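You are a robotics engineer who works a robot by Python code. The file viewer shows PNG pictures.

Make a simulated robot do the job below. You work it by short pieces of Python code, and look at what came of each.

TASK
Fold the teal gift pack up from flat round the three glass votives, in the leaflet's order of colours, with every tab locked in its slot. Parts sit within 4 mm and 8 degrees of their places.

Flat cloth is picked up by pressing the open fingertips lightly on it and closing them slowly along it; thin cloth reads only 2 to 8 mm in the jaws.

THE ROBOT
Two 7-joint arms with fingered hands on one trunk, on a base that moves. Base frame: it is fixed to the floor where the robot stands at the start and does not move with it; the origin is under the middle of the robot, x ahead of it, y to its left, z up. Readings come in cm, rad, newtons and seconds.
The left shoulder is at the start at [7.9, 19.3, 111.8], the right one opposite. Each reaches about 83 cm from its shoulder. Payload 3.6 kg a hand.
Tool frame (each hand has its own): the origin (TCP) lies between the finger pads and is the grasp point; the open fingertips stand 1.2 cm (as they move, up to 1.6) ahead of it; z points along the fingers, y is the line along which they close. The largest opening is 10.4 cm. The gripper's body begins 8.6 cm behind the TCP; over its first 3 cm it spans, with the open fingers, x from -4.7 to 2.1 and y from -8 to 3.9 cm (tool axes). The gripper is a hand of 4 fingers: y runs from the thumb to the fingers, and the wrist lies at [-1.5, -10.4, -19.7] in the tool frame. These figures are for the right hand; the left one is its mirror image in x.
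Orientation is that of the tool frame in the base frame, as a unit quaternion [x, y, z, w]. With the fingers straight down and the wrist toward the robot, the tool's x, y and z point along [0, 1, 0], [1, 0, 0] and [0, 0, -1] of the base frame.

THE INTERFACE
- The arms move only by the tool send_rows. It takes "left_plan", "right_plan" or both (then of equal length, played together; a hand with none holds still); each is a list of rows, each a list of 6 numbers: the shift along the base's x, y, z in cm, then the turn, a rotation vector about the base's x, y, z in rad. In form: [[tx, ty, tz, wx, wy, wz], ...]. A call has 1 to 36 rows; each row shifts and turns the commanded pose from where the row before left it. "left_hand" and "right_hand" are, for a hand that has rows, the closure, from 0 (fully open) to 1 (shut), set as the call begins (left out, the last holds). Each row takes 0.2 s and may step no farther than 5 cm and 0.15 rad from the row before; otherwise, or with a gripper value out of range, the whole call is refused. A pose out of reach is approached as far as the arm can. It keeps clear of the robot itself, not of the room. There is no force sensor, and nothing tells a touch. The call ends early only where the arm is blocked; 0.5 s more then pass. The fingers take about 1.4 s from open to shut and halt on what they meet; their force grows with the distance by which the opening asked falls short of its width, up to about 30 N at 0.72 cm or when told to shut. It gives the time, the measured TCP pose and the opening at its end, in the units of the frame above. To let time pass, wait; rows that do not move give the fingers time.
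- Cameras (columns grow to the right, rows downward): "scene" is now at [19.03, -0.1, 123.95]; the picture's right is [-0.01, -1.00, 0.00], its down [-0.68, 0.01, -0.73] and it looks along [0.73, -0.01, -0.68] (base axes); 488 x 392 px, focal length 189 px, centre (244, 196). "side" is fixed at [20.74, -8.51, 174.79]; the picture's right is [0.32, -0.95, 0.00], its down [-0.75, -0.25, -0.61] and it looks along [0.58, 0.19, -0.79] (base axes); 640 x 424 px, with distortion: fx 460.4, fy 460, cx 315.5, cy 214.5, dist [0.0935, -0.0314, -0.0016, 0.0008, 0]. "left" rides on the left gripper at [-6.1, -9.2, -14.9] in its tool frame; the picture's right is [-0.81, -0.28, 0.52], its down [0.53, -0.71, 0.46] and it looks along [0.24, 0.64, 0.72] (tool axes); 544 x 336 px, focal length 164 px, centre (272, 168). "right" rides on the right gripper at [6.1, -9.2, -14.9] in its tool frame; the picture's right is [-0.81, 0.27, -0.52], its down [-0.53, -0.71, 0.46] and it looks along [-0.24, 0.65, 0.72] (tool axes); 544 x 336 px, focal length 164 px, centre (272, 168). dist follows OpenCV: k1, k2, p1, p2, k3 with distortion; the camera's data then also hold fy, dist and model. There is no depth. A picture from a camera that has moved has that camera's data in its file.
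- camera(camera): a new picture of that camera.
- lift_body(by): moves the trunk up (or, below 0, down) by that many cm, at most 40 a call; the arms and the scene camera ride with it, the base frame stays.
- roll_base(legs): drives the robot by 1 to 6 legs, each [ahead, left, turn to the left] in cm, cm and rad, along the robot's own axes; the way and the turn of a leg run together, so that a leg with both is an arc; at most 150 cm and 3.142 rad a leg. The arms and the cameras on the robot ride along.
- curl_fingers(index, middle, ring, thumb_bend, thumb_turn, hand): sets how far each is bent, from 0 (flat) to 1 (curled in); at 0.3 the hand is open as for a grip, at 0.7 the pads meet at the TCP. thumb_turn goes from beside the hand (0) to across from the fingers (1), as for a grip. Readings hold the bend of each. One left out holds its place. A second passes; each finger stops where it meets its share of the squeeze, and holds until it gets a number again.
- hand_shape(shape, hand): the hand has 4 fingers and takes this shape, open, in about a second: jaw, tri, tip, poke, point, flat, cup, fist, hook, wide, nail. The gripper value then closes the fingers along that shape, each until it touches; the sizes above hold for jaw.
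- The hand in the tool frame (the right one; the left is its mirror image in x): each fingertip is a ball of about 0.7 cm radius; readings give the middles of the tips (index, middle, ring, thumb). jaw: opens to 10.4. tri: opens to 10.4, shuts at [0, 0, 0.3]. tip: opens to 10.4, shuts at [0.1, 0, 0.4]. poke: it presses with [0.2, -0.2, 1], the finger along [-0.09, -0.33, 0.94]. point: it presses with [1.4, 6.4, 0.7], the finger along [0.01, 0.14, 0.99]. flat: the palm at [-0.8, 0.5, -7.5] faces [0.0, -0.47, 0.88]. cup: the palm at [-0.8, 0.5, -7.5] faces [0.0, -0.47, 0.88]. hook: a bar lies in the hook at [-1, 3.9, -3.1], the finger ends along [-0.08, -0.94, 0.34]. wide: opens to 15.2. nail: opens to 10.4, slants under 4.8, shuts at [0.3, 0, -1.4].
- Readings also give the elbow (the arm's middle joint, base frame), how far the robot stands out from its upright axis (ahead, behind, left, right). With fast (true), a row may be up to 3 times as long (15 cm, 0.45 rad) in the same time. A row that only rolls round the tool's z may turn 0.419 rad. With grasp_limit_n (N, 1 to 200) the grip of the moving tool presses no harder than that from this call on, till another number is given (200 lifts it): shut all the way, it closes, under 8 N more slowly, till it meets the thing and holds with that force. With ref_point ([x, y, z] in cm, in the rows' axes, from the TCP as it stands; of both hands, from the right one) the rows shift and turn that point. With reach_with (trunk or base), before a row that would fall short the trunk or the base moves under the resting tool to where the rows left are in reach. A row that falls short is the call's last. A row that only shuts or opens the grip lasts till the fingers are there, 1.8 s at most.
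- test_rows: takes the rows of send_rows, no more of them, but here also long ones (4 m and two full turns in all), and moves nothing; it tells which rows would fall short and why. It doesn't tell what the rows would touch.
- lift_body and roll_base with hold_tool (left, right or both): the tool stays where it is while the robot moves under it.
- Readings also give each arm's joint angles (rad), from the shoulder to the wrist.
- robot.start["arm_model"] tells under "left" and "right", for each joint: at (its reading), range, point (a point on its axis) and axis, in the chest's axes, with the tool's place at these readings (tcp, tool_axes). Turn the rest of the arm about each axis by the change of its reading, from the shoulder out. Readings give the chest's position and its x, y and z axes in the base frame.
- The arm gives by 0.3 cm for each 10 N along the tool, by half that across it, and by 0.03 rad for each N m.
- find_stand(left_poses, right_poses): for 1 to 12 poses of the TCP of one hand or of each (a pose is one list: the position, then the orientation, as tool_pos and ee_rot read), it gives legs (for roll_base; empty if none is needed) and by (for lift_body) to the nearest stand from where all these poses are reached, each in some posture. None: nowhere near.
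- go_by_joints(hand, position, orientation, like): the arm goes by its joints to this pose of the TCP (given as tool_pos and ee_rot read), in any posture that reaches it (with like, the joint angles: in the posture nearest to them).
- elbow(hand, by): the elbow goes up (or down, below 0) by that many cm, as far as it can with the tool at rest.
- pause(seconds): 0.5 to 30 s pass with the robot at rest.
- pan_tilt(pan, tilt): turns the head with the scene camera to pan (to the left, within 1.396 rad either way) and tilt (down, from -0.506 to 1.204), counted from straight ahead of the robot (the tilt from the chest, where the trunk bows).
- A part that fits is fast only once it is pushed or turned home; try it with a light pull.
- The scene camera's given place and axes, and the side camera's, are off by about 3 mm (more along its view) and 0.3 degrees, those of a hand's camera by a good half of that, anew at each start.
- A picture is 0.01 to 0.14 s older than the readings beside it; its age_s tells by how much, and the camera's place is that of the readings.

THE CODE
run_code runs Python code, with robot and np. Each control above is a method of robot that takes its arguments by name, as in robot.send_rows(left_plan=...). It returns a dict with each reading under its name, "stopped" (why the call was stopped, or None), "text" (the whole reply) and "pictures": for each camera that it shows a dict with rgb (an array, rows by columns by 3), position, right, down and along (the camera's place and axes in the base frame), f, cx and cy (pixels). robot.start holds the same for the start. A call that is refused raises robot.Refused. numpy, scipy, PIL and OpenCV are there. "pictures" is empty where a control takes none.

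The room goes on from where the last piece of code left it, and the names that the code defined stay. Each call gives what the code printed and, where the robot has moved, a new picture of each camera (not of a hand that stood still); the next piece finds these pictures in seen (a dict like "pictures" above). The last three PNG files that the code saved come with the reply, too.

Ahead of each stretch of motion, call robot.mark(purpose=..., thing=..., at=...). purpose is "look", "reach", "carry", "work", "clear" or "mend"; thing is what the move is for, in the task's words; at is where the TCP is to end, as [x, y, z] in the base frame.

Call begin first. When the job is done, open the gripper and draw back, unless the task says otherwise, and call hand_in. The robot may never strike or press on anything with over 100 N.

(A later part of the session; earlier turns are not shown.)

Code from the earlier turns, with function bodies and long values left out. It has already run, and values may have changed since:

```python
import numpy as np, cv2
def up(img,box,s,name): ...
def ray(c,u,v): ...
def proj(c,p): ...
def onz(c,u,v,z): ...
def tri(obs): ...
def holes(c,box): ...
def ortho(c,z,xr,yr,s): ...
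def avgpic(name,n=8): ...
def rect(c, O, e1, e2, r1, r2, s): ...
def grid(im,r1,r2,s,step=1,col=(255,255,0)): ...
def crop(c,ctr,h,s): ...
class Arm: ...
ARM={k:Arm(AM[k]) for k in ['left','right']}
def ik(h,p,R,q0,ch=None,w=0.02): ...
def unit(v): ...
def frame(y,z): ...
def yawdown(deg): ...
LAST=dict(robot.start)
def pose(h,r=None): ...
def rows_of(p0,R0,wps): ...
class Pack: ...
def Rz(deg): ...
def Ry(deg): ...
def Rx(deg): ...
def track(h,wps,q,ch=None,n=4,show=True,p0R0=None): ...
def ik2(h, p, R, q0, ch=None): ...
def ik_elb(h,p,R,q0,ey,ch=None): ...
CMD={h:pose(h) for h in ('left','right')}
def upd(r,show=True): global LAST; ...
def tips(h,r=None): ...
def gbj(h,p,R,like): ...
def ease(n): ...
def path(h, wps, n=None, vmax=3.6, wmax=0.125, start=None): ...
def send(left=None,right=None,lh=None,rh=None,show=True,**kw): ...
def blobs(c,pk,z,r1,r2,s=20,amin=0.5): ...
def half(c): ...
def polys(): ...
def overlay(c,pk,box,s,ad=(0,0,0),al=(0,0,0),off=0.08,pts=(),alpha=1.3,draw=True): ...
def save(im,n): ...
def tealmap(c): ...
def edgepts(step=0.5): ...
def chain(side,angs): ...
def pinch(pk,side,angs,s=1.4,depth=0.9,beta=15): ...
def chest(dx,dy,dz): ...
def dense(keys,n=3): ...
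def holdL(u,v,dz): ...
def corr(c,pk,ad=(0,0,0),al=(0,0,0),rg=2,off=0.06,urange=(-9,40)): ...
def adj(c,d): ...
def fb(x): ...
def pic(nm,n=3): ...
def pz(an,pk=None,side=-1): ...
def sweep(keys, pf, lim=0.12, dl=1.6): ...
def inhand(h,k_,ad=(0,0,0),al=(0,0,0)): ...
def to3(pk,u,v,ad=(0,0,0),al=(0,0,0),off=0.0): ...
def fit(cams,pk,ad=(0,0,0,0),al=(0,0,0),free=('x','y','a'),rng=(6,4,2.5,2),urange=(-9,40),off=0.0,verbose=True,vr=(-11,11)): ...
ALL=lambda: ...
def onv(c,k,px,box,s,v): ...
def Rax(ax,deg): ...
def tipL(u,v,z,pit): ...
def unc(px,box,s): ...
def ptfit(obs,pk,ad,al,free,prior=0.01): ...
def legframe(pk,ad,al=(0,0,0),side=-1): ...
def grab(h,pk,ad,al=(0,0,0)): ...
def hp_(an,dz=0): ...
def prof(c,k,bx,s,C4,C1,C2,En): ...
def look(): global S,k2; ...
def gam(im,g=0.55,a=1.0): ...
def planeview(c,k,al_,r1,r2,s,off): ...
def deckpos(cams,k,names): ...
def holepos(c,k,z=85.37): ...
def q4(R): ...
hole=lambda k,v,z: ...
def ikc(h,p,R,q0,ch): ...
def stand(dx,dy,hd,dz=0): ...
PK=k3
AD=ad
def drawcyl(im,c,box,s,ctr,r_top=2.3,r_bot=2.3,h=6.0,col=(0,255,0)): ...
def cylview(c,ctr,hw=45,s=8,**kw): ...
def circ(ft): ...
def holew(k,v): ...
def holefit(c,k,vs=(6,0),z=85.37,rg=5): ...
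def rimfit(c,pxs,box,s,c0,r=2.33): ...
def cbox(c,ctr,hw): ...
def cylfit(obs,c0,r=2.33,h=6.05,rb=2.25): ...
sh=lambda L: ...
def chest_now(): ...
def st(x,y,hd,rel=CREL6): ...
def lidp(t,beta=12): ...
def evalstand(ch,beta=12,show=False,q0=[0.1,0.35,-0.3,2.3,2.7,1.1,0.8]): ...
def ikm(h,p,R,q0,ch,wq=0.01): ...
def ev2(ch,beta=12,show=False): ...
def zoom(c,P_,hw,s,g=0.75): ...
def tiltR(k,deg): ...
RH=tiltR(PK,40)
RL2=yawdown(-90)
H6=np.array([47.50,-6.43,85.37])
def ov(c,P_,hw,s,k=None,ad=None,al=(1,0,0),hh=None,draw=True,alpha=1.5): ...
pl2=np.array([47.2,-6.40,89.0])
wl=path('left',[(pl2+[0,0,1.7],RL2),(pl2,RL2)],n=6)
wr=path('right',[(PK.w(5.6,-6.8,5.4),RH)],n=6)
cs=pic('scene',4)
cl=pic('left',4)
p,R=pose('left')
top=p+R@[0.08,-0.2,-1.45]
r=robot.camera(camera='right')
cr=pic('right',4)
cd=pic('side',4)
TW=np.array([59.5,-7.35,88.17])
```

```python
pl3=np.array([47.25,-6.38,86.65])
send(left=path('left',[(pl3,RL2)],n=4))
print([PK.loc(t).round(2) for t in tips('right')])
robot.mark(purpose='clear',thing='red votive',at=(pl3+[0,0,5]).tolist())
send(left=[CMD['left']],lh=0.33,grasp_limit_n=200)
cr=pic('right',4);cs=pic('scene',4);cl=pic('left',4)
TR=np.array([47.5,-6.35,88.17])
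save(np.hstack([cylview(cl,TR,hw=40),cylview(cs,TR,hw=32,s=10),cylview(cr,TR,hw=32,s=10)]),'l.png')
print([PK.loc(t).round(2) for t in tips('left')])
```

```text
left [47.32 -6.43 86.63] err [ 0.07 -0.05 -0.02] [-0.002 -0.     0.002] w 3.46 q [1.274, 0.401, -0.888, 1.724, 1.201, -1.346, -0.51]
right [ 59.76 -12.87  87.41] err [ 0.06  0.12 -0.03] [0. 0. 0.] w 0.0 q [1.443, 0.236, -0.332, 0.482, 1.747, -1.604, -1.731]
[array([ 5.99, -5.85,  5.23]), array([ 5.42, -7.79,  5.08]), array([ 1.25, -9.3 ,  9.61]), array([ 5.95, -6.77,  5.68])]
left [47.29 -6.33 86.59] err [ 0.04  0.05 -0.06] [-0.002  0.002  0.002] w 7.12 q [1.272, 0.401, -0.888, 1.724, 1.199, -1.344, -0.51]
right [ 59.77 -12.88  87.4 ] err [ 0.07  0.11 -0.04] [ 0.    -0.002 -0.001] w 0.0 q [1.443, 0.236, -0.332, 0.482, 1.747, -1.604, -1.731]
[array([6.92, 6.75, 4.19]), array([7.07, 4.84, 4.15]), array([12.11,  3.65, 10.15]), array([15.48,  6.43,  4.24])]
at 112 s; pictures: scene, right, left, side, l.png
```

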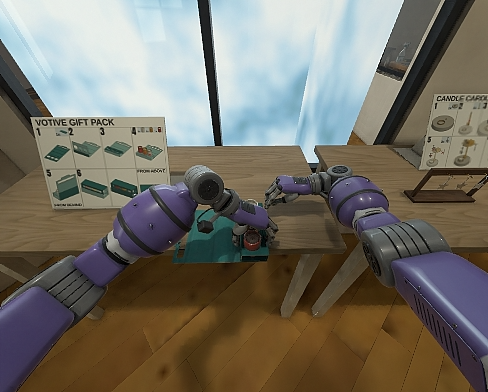

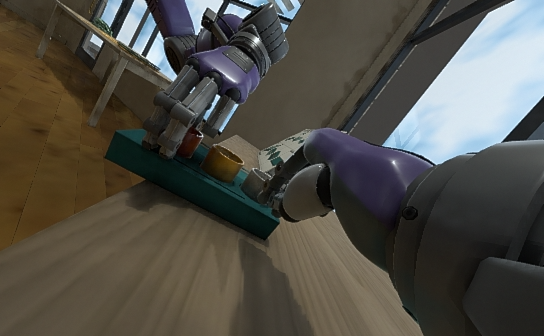

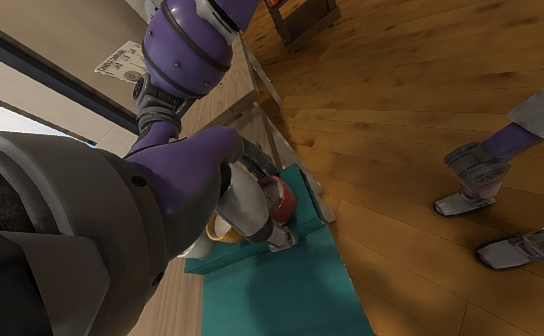

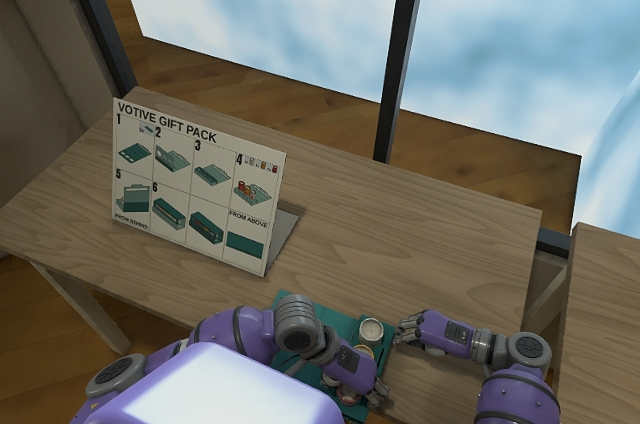

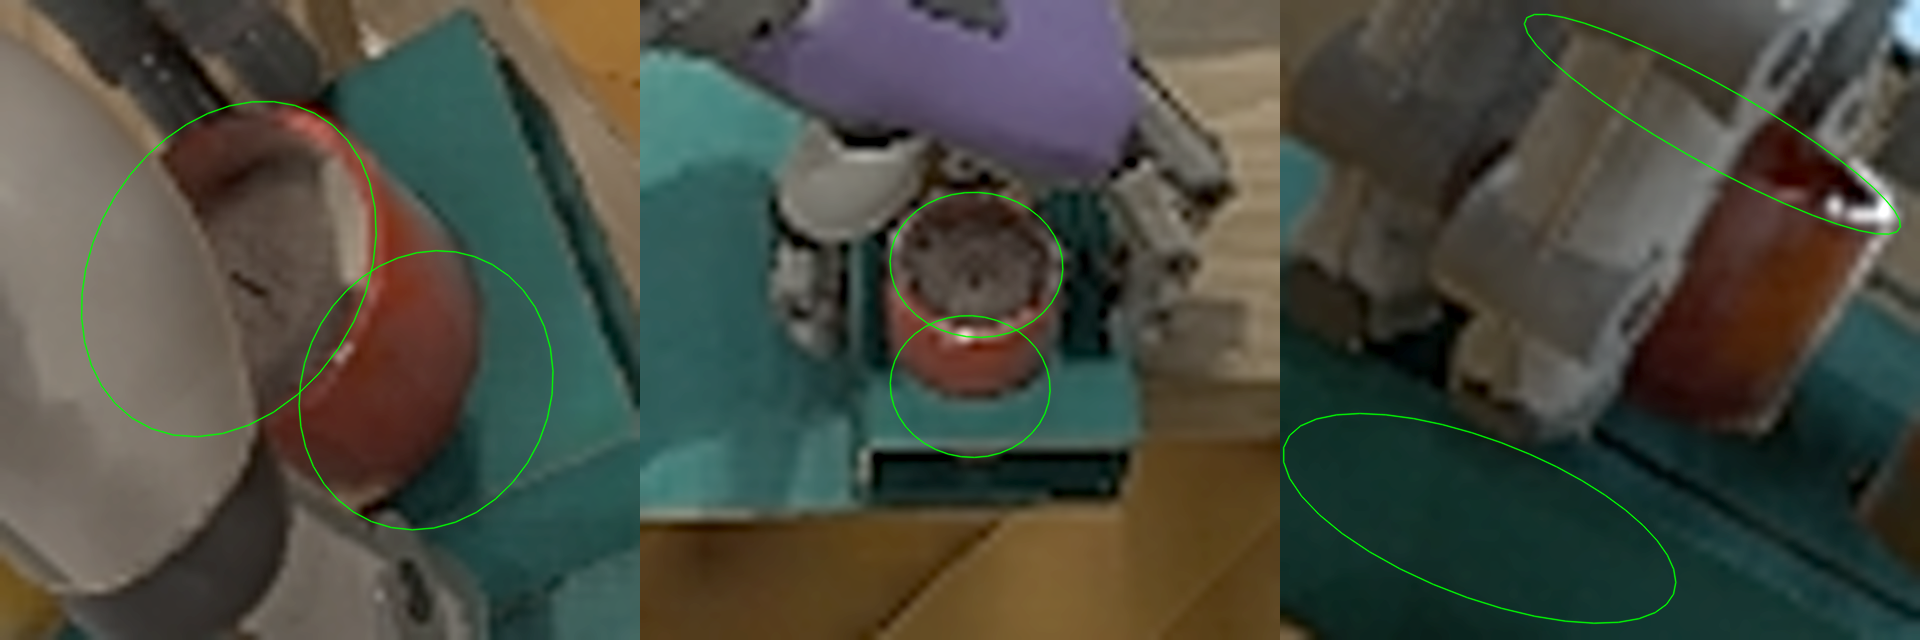

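```python
CH=chest_now()
HP=np.array([[-0.9,3.0,0.4,.8],[0.9,3.0,0.4,.8],[0,-3.0,0.3,.8],[-1,4.8,-3,1.2],[1.5,4.8,-3.5,1.2],[3.5,3,-5,1.2],[3.5,2,-8,1.5],[-1,2.5,-8,1.5],[0,-5,-5,1.8],[0,-6,-9,2.2],[-6.1,-9.2,-14.9,2.8],[1.5,-10.4,-19.7,5]])
def clearance(q,ch=None):
    c,Rc=ch or CH;p,R,pts=ARM['left'].fk(q);p=c+Rc@p;R=Rc@R
    P_=p+HP[:,:3]@R.T;rad=HP[:,3]
    el=c+Rc@pts[3];fa=P_[-1]+(el-P_[-1])*0.45
    P_=np.vstack([P_,fa]);rad=np.r_[rad,8]
    L=np.array([PK.loc(x) for x in P_])
    def dbox(lo,hi): return np.linalg.norm(np.maximum(0,np.maximum(np.array(lo)-L,L-np.array(hi))),axis=1)-rad
    dt=dbox([-15,-60,-4],[110,5.8,0]);df=dbox([7,-9.8,0],[35,9.8,0.4]);dv=dbox([7,-9.8,0],[14.6,9.8,6.2])
    return p,dt.min(),df.min(),dv.min(),el
pp,Rp=lidp(0,15)
qp,e,m,ey=ikm('left',pp,Rp,np.array([0.1,0.4,-0.4,2.3,2.7,1.1,0.8]),CH);print('pinch',qp.round(2),e,m,ey,pp.round(1))
q0=np.array(LAST['left_joint angles'])
for up_,Rup in [(pl3+[-0.5,0.5,5.5],RL2)]:
  q1,_=ik('left',up_,Rup,q0)
  for back,dz,roll in [(5,0,0),(5,2,15),(6,4,25)]:
    ppre=pp-Rp[:,2]*back+[0,0,dz];Rpre=Rax(Rp[:,2],roll)@Rp
    q2,e,m,ey=ikm('left',ppre,Rpre,qp,CH);print((back,dz,roll),q2.round(2),round(e,2))
    for s in np.linspace(0,1,9):
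        p_,a,b_,c_,el=clearance(q1+(q2-q1)*s);print('   ',PK.loc(p_).round(1),round(a,1),round(b_,1),round(c_,1),el.round(0))
```

```text
pinch [ 0.18  0.25 -0.48  2.21  2.54  1.19  0.87] 0.0018877369374758054 0.30287546339543203 25.794998440655046 [46.  13.9 82. ]
(5, 0, 0) [ 0.05  0.27 -0.55  2.29  2.41  1.19  0.94] 0.0
    [11.6  6.7 10.1] 8.9 8.5 2.7 [ 34.  27. 100.]
    [ 4.1 11.1 12.2] 11.6 9.8 4.3 [31. 27. 97.]
    [-0.2 13.5 17.1] 13.6 11.1 10.2 [28. 27. 94.]
    [-0.4 13.  22.4] 14.0 10.8 9.9 [24. 27. 91.]
    [ 3.1  9.9 25.4] 14.9 12.2 9.4 [19. 27. 89.]
    [ 9.4  6.2 24.1] 14.8 12.6 8.5 [14. 27. 88.]
    [16.9  4.4 18.3] 9.3 8.6 3.9 [10. 27. 87.]
    [24.2  6.6  9.4] 2.8 1.8 5.8 [ 5. 27. 88.]
    [30.  13.9  0. ] 6.7 3.8 12.5 [-0. 26. 89.]
(5, 2, 15) [ 0.16  0.28 -0.68  2.28  2.29  1.45  0.78] 0.0
    [11.6  6.7 10.1] 8.9 8.5 2.7 [ 34.  27. 100.]
    [ 3.7 10.5 12.4] 11.5 9.9 4.3 [32. 27. 97.]
    [-0.8 12.5 17.5] 13.8 11.3 10.2 [28. 27. 94.]
    [-1.2 11.8 23. ] 13.9 10.9 9.9 [25. 27. 92.]
    [ 2.4  8.9 26.2] 15.4 11.9 9.3 [21. 27. 90.]
    [ 8.9  5.4 25.2] 16.2 13.2 10.0 [16. 26. 88.]
    [16.6  3.8 19.6] 10.4 9.9 5.3 [12. 26. 88.]
    [24.1  6.3 10.9] 4.2 3.4 6.7 [ 8. 26. 87.]
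    [30.  13.9  2. ] 6.9 3.0 13.1 [ 3. 26. 88.]
(6, 4, 25) [ 0.2   0.26 -0.76  2.29  2.17  1.6   0.64] 0.0
    [11.6  6.7 10.1] 8.9 8.5 2.7 [ 34.  27. 100.]
    [ 3.3 10.2 12.4] 11.3 9.9 4.2 [32. 27. 97.]
    [-1.4 12.2 17.7] 13.9 11.4 10.2 [29. 27. 94.]
    [-1.9 11.7 23.4] 14.1 11.0 9.9 [25. 26. 92.]
    [ 1.8  9.  26.8] 15.6 12.1 9.4 [21. 26. 90.]
    [ 8.3  5.7 26.1] 17.0 13.9 10.6 [17. 26. 88.]
    [16.2  4.4 20.8] 11.8 11.2 6.5 [13. 26. 87.]
    [23.8  7.2 12.5] 6.2 5.1 7.2 [ 8. 26. 87.]
    [29.7 14.8  4. ] 8.0 4.0 13.4 [ 4. 25. 88.]
at 112 s; pictures: none, as the robot has not moved
```

```python
ppre=pp-Rp[:,2]*5+[0,0,1.0];Rpre=Rax(Rp[:,2],5)@Rp
q2,e,m,ey=ikm('left',ppre,Rpre,qp,CH)
up_=pl3+[-0.5,0.5,5.0]
seq=[(up_,RL2),(ppre+[0,0,6],Rax(Rp[:,2],20)@Rp),(ppre,Rpre),(pp,Rp)]+[lidp(t,15) for t in range(10,91,10)]
t=robot.test_rows(left_plan=rows_of(*CMD['left'],seq));print(t['text'][:700])
o=track('left',seq[:4],q0,n=12)
def fkw(q):
    p,R,pts=ARM['left'].fk(q);return CH[0]+CH[1]@p,CH[1]@R
def plen(qa,qb):
    P_=np.array([fkw(qa+(qb-qa)*s)[0] for s in np.linspace(0,1,9)]);return np.linalg.norm(np.diff(P_,axis=0),axis=1).sum(),P_
q1,_=ik('left',up_,RL2,q0)
from scipy.optimize import minimize
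def cost(qm):
    p,R=fkw(qm);L,P_=plen(qm,q2)
    cl_=min(min(clearance(qm+(q2-qm)*s)[1:4]) for s in (0,.3,.5,.7,.85))
    return np.linalg.norm(p-up_)+L+3*np.abs(qm-q1).sum()*0.5+3*np.abs(qm-q2).sum()*0.5+40*max(0,qm[5]+0.45)+10*max(0,4-cl_)+0.5*max(0,25-abs(ARM['left'].fk(qm)[2][3][1]))+30*max(0,qm[3]-2.3)
rs=minimize(cost,(q1*0.6+q2*0.4),method='Powell',options=dict(maxfev=2500,xtol=0.02,ftol=1e-3));qm=rs.x
print(qm.round(2),rs.fun);pm,Rm=fkw(qm);print(PK.loc(pm).round(1),Rm.round(2))
for s in np.linspace(0,1,7):
    p_,a,b_,c_,el=clearance(qm+(q2-qm)*s);print('   ',PK.loc(p_).round(1),round(a,1),round(b_,1),round(c_,1),el.round(0))
o=track('left',[(pm,Rm)],q1,n=10)
```

```text
left hand would fall short: row 6, 7, 8, 9, 10, 11, 12 (row 6: joint 3, 6 at its end (1 is at the shoulder); short by 3.3 cm and 0.401 rad; another posture of the arm reaches the last pose; with reach_with the robot looks for a place from which the rows are in reach)
left fingertips at the last pose, as now bent (base frame): [[44.0, -13.2, 86.4], [44.5, -13.3, 88.1], [39.6, -7.9, 91.2], [44.9, -4.7, 87.3]]
   [46.8 -5.9 91.6] [ 1.34  0.42 -0.85  1.81  1.25 -1.44 -0.42] 0.0 elbow [ 34.  27. 100.]
   [41.1 13.  89. ] [ 2.01  0.21 -2.45  2.4   0.63 -2.01 -0.62] 0.0 elbow [ 41.  21. 114.]
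   [41.1 13.  83. ] [ 1.89  0.25 -2.57  2.3   0.32 -1.89 -0.45] 0.0 elbow [ 40.  22. 111.]
   [46.  13.9 82. ] [ 1.94  0.37 -2.57  2.21  0.2  -1.69 -0.5 ] 0.0 elbow [ 40.  26. 112.]
[ 1.26  1.13 -1.    2.28  1.3  -0.47  0.88] 76.48021746408027
[17.  10.9 17.9] [[ 0.41  0.89 -0.22]
 [ 0.51 -0.42 -0.75]
 [-0.76  0.2  -0.62]]
    [17.  10.9 17.9] 16.9 16.3 10.6 [ 24.  45. 108.]
    [11.4 13.3 22.8] 19.9 19.1 13.6 [ 24.  42. 103.]
    [10.9 12.4 27.4] 19.4 16.8 14.3 [22. 40. 98.]
    [14.7  9.  28. ] 18.7 16.0 12.8 [18. 37. 94.]
    [20.6  6.  22.9] 13.6 12.7 9.2 [13. 33. 90.]
    [26.3  6.9 12.8] 5.8 5.1 8.0 [ 7. 30. 89.]
    [30.  13.9  1. ] 6.7 3.3 12.6 [ 1. 26. 89.]
   [43.  -0.2 99.9] [ 0.73  0.66 -0.26  2.28  1.26 -1.05  0.63] 0.0 elbow [20. 36. 94.]
at 112 s; pictures: scene, side
```

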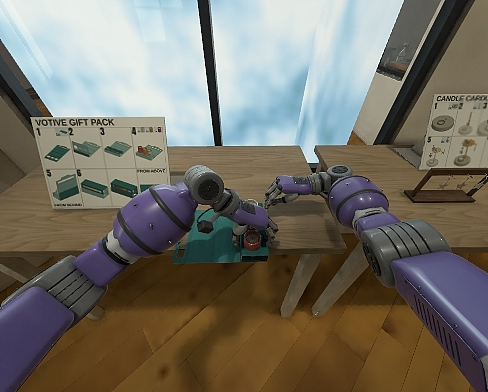

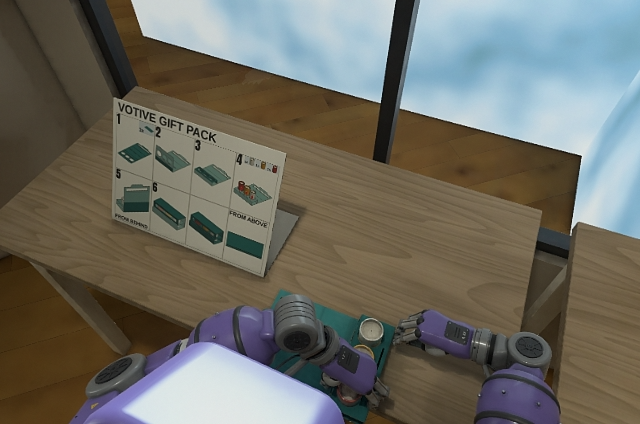

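```python
pu2=PK.w(15.5,8.0,11.5);Ru2=Rax(PK.u,-8)@yawdown(-84)
print(Ru2.round(2))
q1,_=ik('left',pu2,Ru2,q0);print(q1.round(2))
for s in np.linspace(0,1,9):
    p_,a,b_,c_,el=clearance(q1+(q2-q1)*s);print('   ',PK.loc(p_).round(1),round(a,1),round(b_,1),round(c_,1),el.round(0))
wl=path('left',[(pl3+[-0.05,0.1,3.6],RL2),(pu2,Ru2)],vmax=2.8)
print([PK.loc(a[0]).round(1) for a in wl])
```

```text
[[ 0.98  0.1   0.14]
 [ 0.11 -0.99 -0.01]
 [ 0.14  0.03 -0.99]]
[ 1.26  0.57 -0.78  2.08  1.14 -1.41 -0.3 ]
    [15.5  8.  11.5] 10.5 9.9 4.1 [ 32.  32. 100.]
    [ 7.4 12.7 13.7] 13.7 11.6 6.3 [29. 31. 97.]
    [ 2.7 15.6 19. ] 16.4 13.6 12.5 [26. 30. 94.]
    [ 2.1 15.3 24.8] 16.5 13.3 13.7 [23. 30. 91.]
    [ 5.4 12.1 28.3] 17.8 14.2 12.9 [19. 29. 90.]
    [11.4  7.9 27.2] 18.0 15.1 11.7 [14. 28. 88.]
    [18.5  5.3 21. ] 11.9 11.1 6.9 [10. 28. 88.]
    [25.1  6.9 11.3] 4.6 3.7 7.0 [ 5. 27. 88.]
    [30.  13.9  1. ] 6.7 3.3 12.6 [ 1. 26. 89.]
[array([11.2,  6.2,  6. ]), array([11.3,  6.2,  8.3]), array([12.4,  6.7, 10.1]), array([14.3,  7.5, 11.1]), array([15.5,  8. , 11.5])]
at 112 s; pictures: none, as the robot has not moved
```

```python
ppre=pp-Rp[:,2]*6+[0,0,2.2];Rpre=Rax(Rp[:,2],10)@Rp
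q2,e,m,ey=ikm('left',ppre,Rpre,qp,CH);print(q2.round(2),e)
ph1=PK.w(5.85,-6.8,4.1)
robot.mark(purpose='reach',thing="teal gift pack's window flap",at=pp.tolist())
send(left=wl,right=path('right',[(ph1,RH)],n=len(wl)),rh=0.88,grasp_limit_n=200)
print([PK.loc(t).round(2) for t in tips('right')])
try:
    gbj('left',ppre,Rpre,q2)
except robot.Refused as e: print('refused',e)
```

```text
[ 0.11  0.27 -0.66  2.33  2.3   1.39  0.83] 0.0015156123827459627
left [45.72 -1.85 93.51] err [-0.05  0.05 -0.03] [ 0.001 -0.006  0.004] w 7.09 q [1.267, 0.576, -0.789, 2.079, 1.14, -1.396, -0.293]
right [ 59.84 -12.77  86.07] err [ 0.12 -0.03 -0.07] [0. 0. 0.] w 1.33 q [1.487, 0.208, -0.337, 0.344, 1.735, -1.609, -1.822]
[array([ 7.12, -6.02,  4.53]), array([ 7.07, -7.8 ,  4.65]), array([ 1.76, -9.44,  7.86]), array([ 4.92, -6.8 ,  2.94])]
left [40.01 12.91 84.18] err [-0.12  0.04 -0.06] [ 0.001 -0.002  0.002] w 7.09 q [0.086, 0.243, -0.634, 2.327, 2.288, 1.367, 0.798]
right [ 59.86 -12.79  86.07] err [ 0.14 -0.05 -0.07] [ 0.    -0.002 -0.001] w 1.33 q [1.477, 0.211, -0.335, 0.372, 1.737, -1.607, -1.806]
at 117 s; pictures: scene, right, left, side
```

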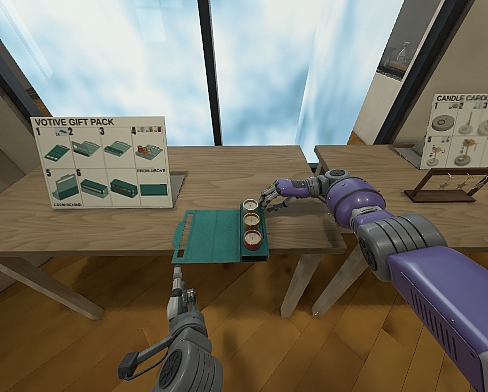

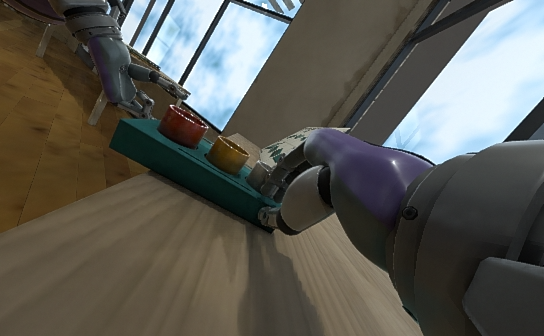

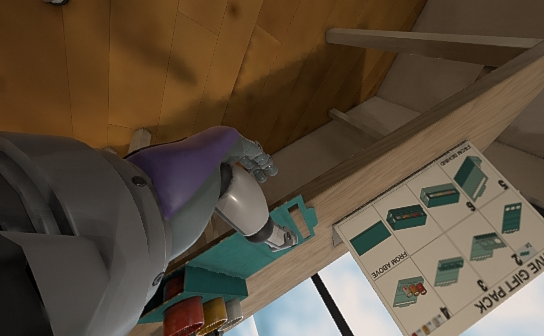

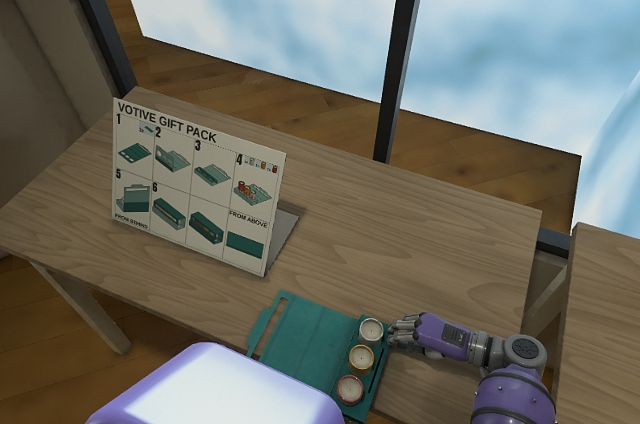

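```python
cr=pic('right',5);cs=pic('scene',5);cl=pic('left',6);cd=pic('side',5)
for cams,nm,fr in (([cs],'scene',('x','y','a')),([cd],'side',('x','y','a')),([cs,cl,cd],'all',('x','y','a','l1'))):
    print(nm);k_,a1,a2=fit(cams,PK,AD,(1,0,0),free=fr,rng=(3,2,2),urange=(15.6,40))
save(np.hstack([ov(cl,PK.w(11,9.8,2),45,10,alpha=2.2),ov(cl,PK.w(11,9.8,2),45,10,alpha=2.2,draw=False)]),'l.png')
save(np.hstack([ov(cl,PK.w(29,5,0),45,10,alpha=1.6),ov(cr,PK.w(7,-5,3),45,10,alpha=2.2)]),'r.png')
im=gam(cv2.resize(cv2.rotate(cl['rgb'][255:320,380:445],cv2.ROTATE_180),None,fx=10,fy=10,interpolation=cv2.INTER_CUBIC),0.8,1.1)
save(np.hstack([im,zoom(cd,PK.w(11,0,3),65,5)[0]]),'s.png')
```

```text
scene
{'x': 52.48, 'y': -18.09, 'a': 85.34} n [164] med 0.12
side
{'x': 52.73, 'y': -18.03, 'a': 85.55} n [123] med 0.13
all
{'x': 52.64, 'y': -17.95, 'a': 85.36, 'l1': 0.66} n [164, 130, 123] med 0.26
at 117 s; pictures: l.png, r.png, s.png
```

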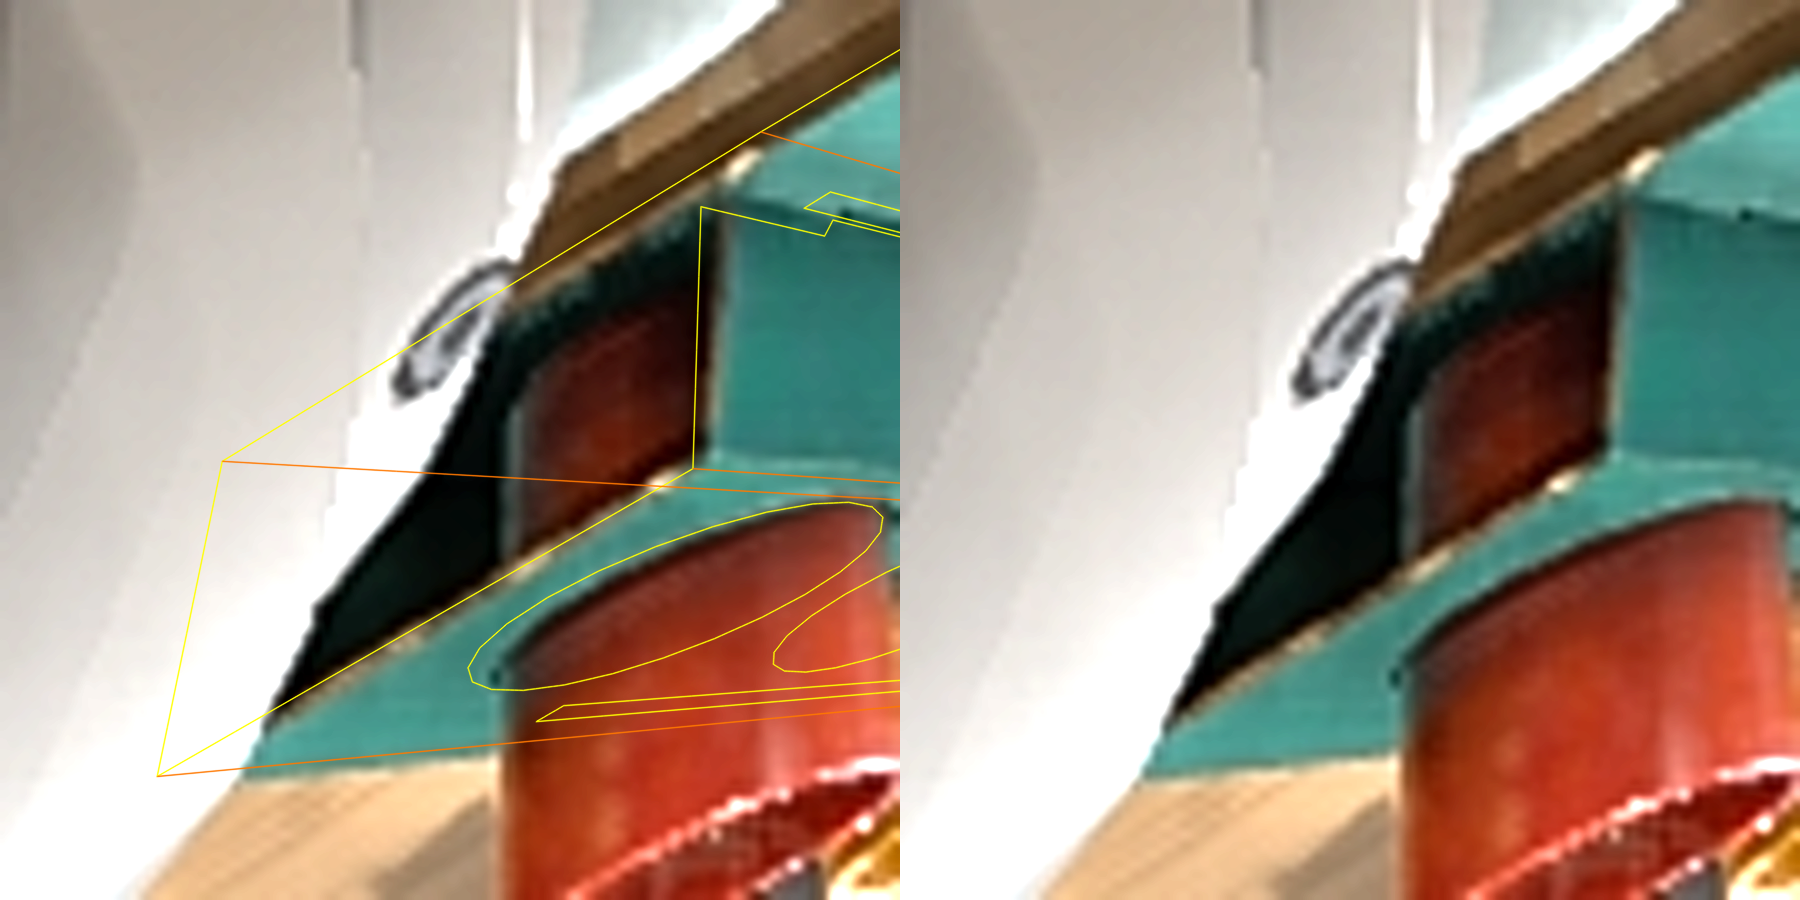

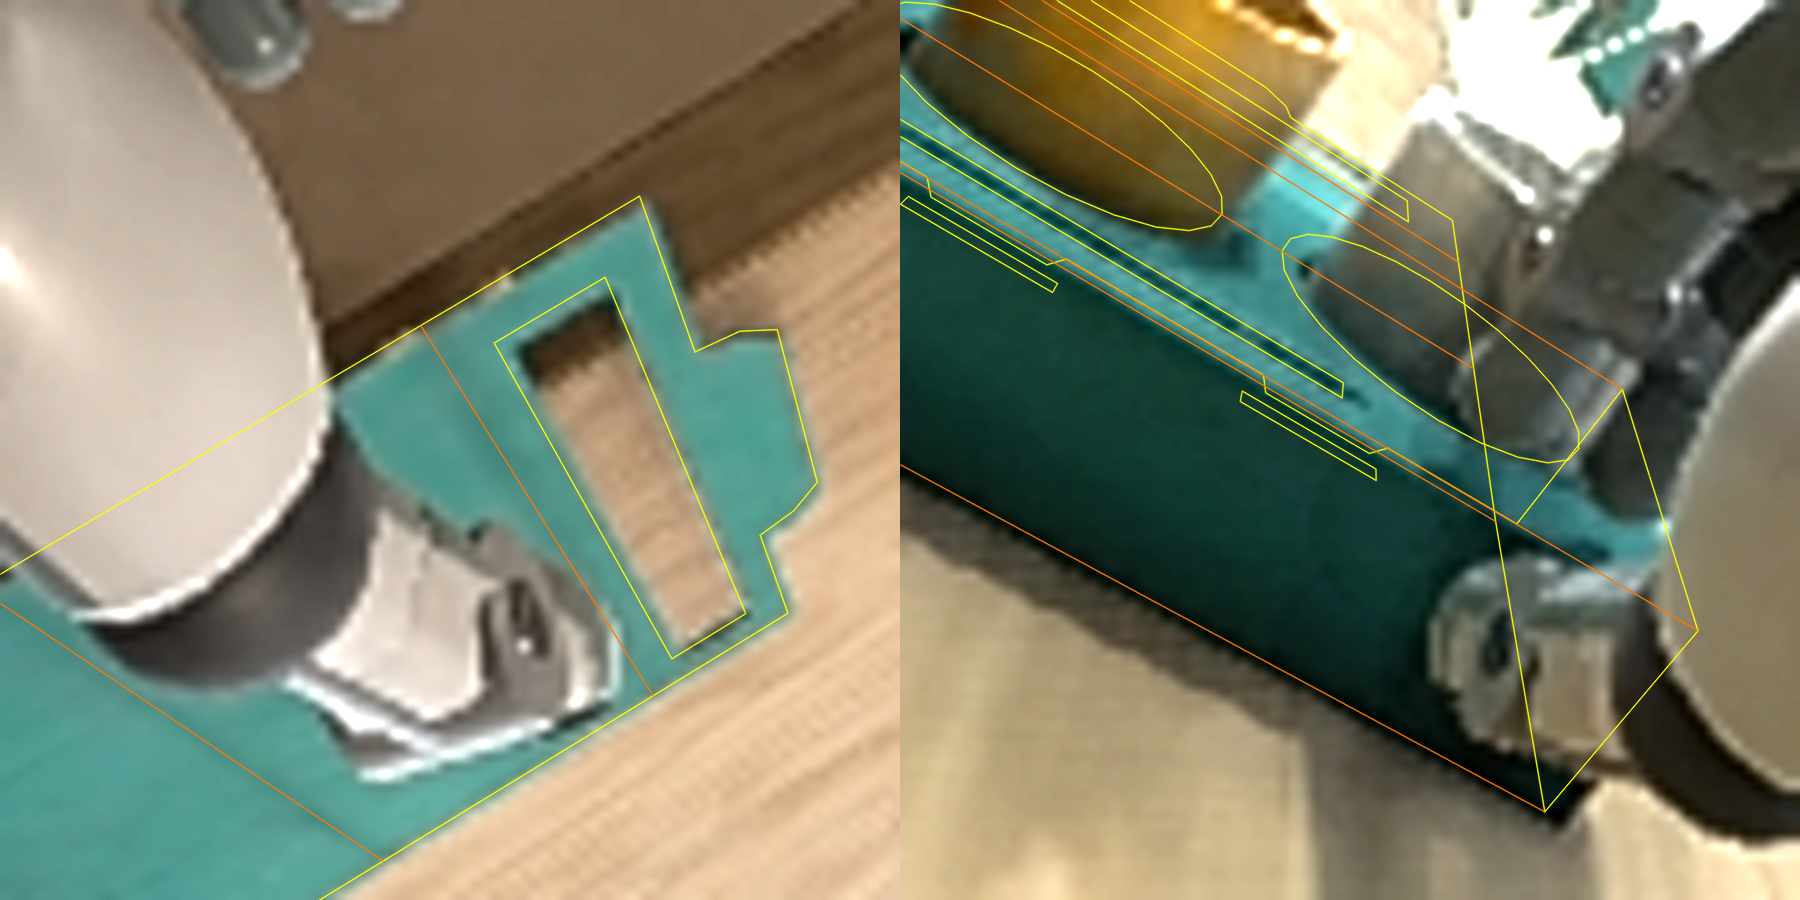

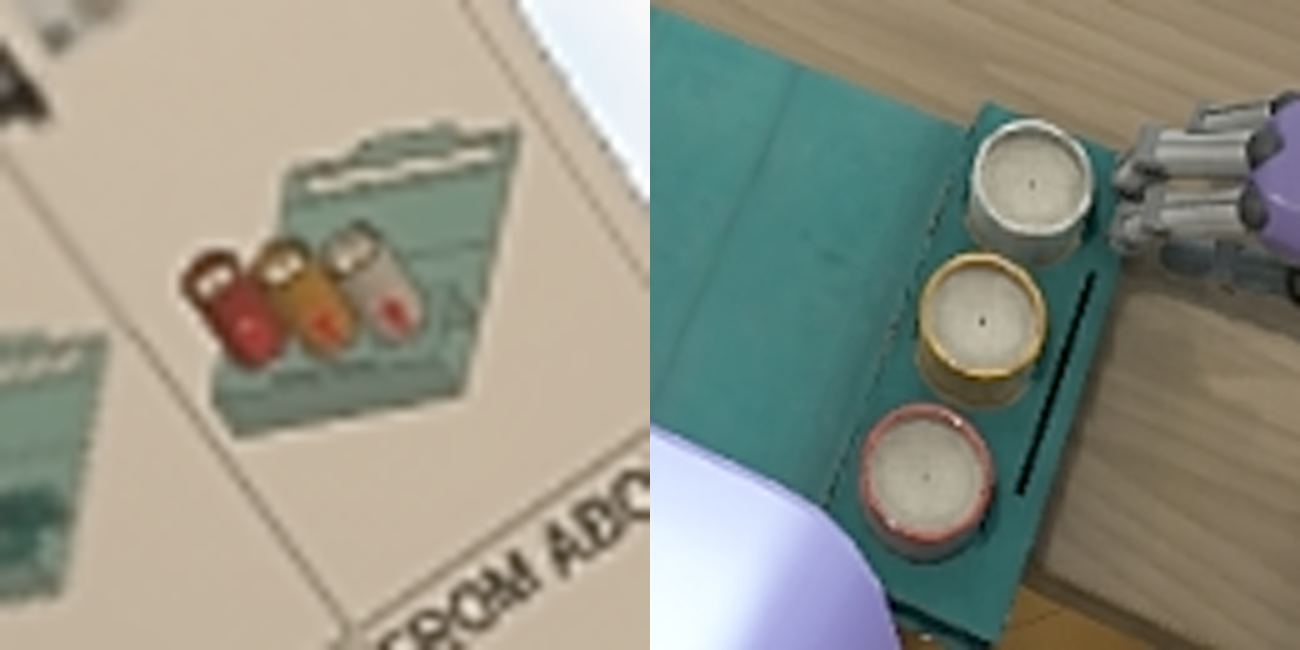

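```python
PK=Pack([52.60,-17.99,82.04],85.35)
S6=1.75;DEP=0.7;BE=15
def lidp(t,beta=BE):
    a=(t,t,t) if np.isscalar(t) else t
    return pinch(PK,1,a,S6,DEP,beta)
pp,Rp=lidp(0);pp=pp+[0,0,0.15]
ph2=CMD['right'][0]+[0,0,-0.88]
wl=path('left',[(pp-Rp[:,2]*2.6+[0,0,0.2],Rp),(pp,Rp)],vmax=1.8)
wr=path('right',[(ph2,RH)],n=len(wl))
seq=[wl[-1]]+[lidp(t) for t in range(6,91,6)]
print(robot.test_rows(left_plan=rows_of(*CMD['left'],seq))['text'][:300]);print(robot.test_rows(right_plan=rows_of(*CMD['right'],wr))['text'][:200])
print([PK.loc(a[0]).round(1) for a in wl])
```

```text
every row is in reach
left fingertips at the last pose, as now bent (base frame): [[44.0, -13.2, 86.3], [44.5, -13.2, 88.1], [39.6, -7.9, 91.1], [44.8, -4.7, 87.2]]
every row is in reach
right fingertips at the last pose, as now bent (base frame): [[59.1, -11.4, 85.8], [60.9, -11.6, 85.8], [62.1, -17.1, 89.1], [59.7, -13.6, 84.1]]
[array([29.9, 14.4,  1.7]), array([30.3, 13.2,  0.9]), array([30.7, 12. ,  0.4]), array([31. , 10.7,  0.2]), array([31.3,  9.7,  0.2]), array([31.4,  9.1,  0.2])]
at 117 s; pictures: scene, side
```

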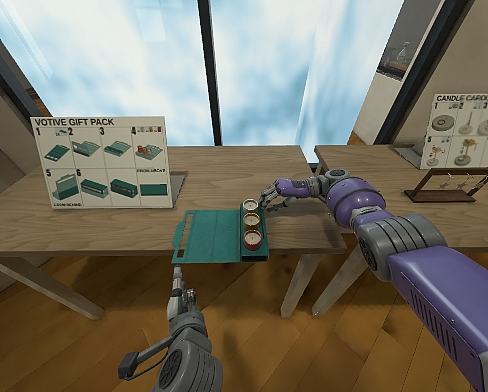

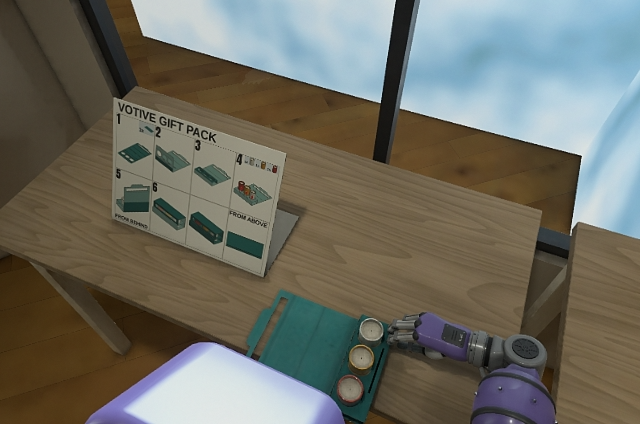

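```python
robot.mark(purpose='reach',thing="teal gift pack's window flap",at=pp.tolist())
send(left=wl,right=wr,lh=0.75,grasp_limit_n=200)
print([PK.loc(t).round(2) for t in tips('right')]);print([PK.loc(t).round(2) for t in tips('left')])
cr=pic('right',4);cs=pic('scene',4);cl=pic('left',4);cd=pic('side',4)
save(np.hstack([ov(cl,PK.w(31,8,0),40,8,alpha=1.5,pts=()) if False else ov(cl,PK.w(31,8,0),40,8,alpha=1.5),ov(cs,PK.w(31,8,0),20,16,alpha=1.5),zoom(cr,PK.w(7,-6,3),40,8,0.6)[0]]),'r.png')
```

```text
left [46.06 14.16 82.14] err [-0.02  0.07 -0.05] [ 0.001 -0.001  0.007] w 2.51 q [0.206, 0.288, -0.501, 2.22, 2.55, 1.225, 0.897]
right [ 59.97 -12.61  85.64] err [0.25 0.13 0.38] [ 0.005 -0.004 -0.001] w 1.38 q [1.569, 0.175, -0.342, 0.15, 1.721, -1.625, -1.93]
[array([ 7.25, -6.01,  4.1 ]), array([ 7.26, -7.82,  4.17]), array([ 1.87, -9.39,  7.42]), array([ 5.05, -6.79,  2.5 ])]
[array([32.55,  8.97, -1.91]), array([30.7 ,  8.6 , -1.87]), array([27.57, 13.72,  0.79]), array([31.63,  8.85,  2.23])]
at 118 s; pictures: scene, right, left, side, r.png
```

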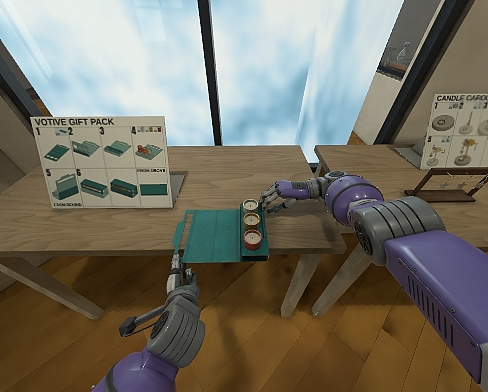

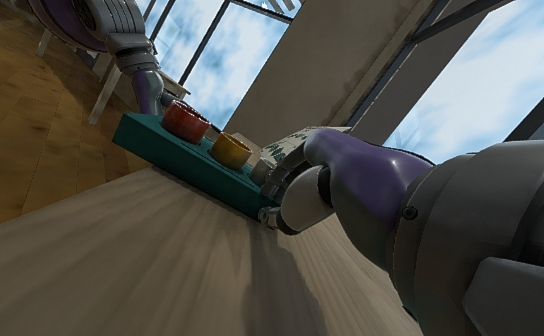

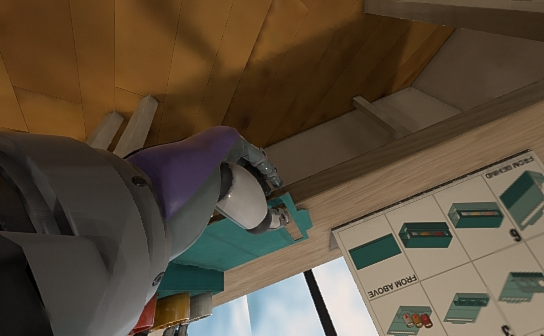

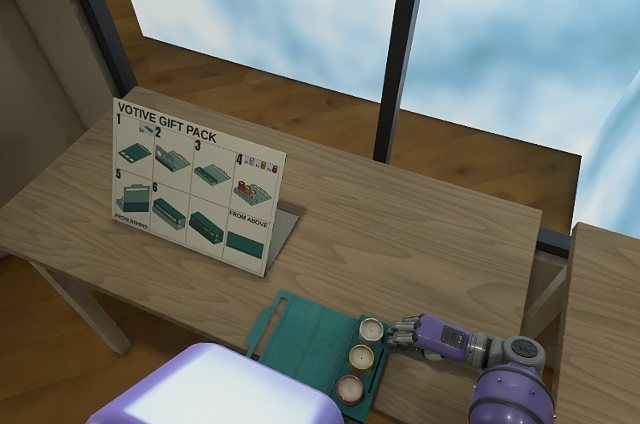

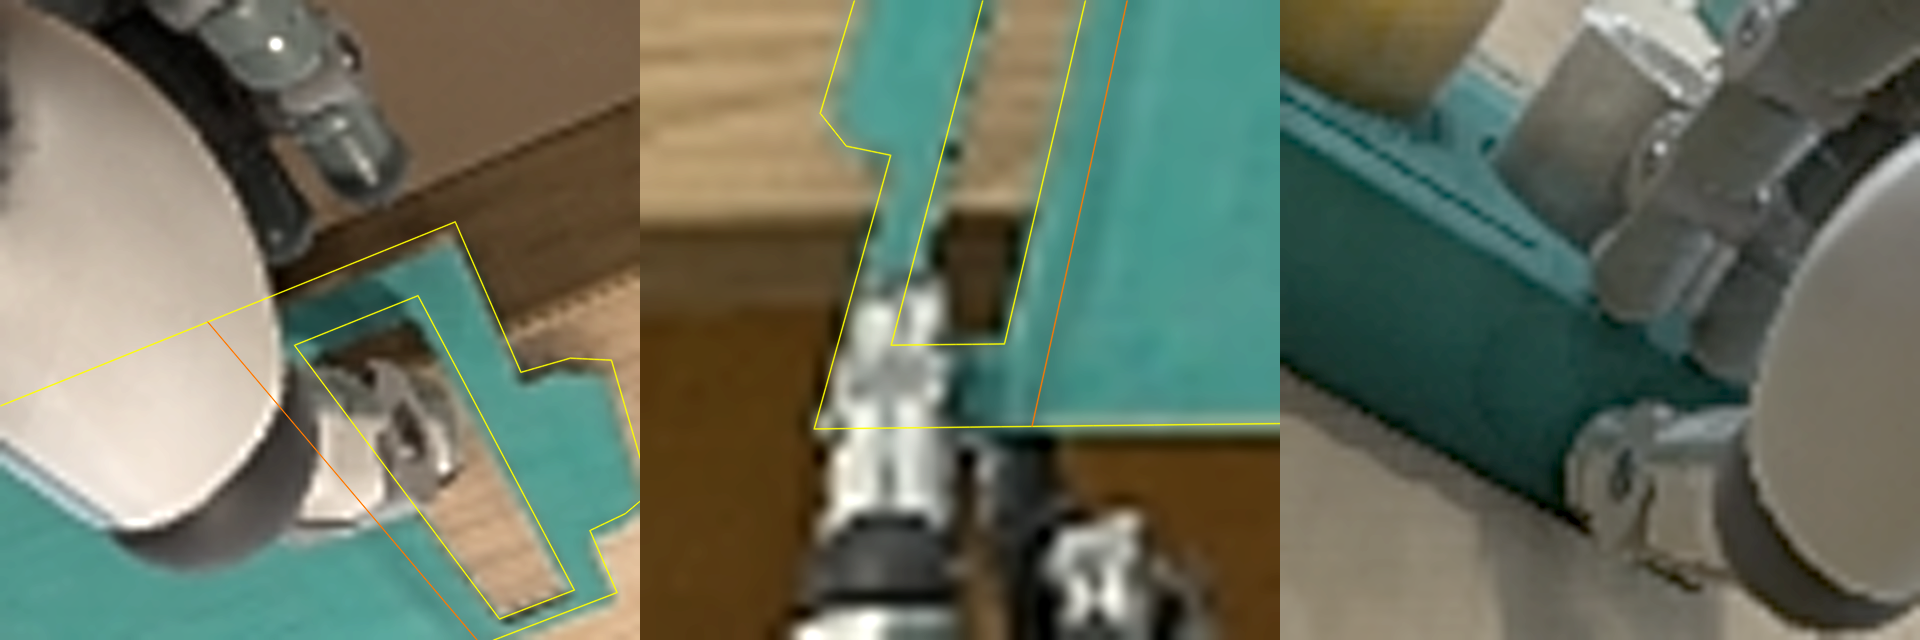

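```python
robot.mark(purpose='work',thing="teal gift pack's back wall, lid and flap",at=lidp((88,86,90))[0].tolist())
send(left=[CMD['left']],lh=1.0,grasp_limit_n=200,show=False)
p,R=pose('left');print(((tips('left')-p)@R).round(2))
def lidh(k,dy=0.19,dz=0.15,ds=0.0):
    p,R=pinch(PK,1,k[:3],S6+ds,DEP,BE)
    return p+dy*R[:,1]+[0,0,dz],Rax(-PK.v,k[3])@R
keys=[(0.8,0,0,0),(14,7,7,3),(32,24,24,4),(52,45,45,5)]
w=sweep(keys,lidh,lim=0.125,dl=2.6);print(len(w))
send(left=w)
p,R=pose('left');print(((tips('left')-p)@R).round(2))
cr=pic('right',4);cs=pic('scene',4);cl=pic('left',4);cd=pic('side',4)
AL=keys[-1][:3]
save(np.hstack([ov(cl,PK.w(18,8,8),110,4,al=AL,alpha=1.4),ov(cs,PK.w(16,4,7),55,16,al=AL,alpha=1.4)[::2,::2]]) if False else ov(cl,PK.w(18,8,8),130,4,hh=110,al=AL,alpha=1.4),'l.png')
save(np.hstack([ov(cs,PK.w(16,4,7),55,8,al=AL,alpha=1.4),ov(cr,PK.w(16,4,7),110,4,al=AL,alpha=1.6)]),'r.png')
```

```text
[[-0.37  0.6   0.36]
 [ 0.78  0.59  0.24]
 [ 2.54 -0.66 -5.88]
 [ 0.03 -0.49  0.18]]
25
left [44.89  0.33 96.1 ] err [-0.07 -0.03  0.02] [-0.006 -0.003  0.005] w 0.01 q [0.565, 0.377, -1.068, 1.81, 1.133, 1.388, -0.613]
right [ 59.96 -12.6   85.69] err [0.24 0.14 0.43] [ 0.005 -0.004 -0.001] w 1.39 q [1.557, 0.175, -0.304, 0.169, 1.686, -1.627, -1.922]
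[[-0.81  0.7   0.36]
 [ 1.2   0.41  0.2 ]
 [ 2.57 -0.41 -6.68]
 [-0.05 -0.44  0.2 ]]
at 125 s; pictures: scene, left, side, l.png, r.png
```

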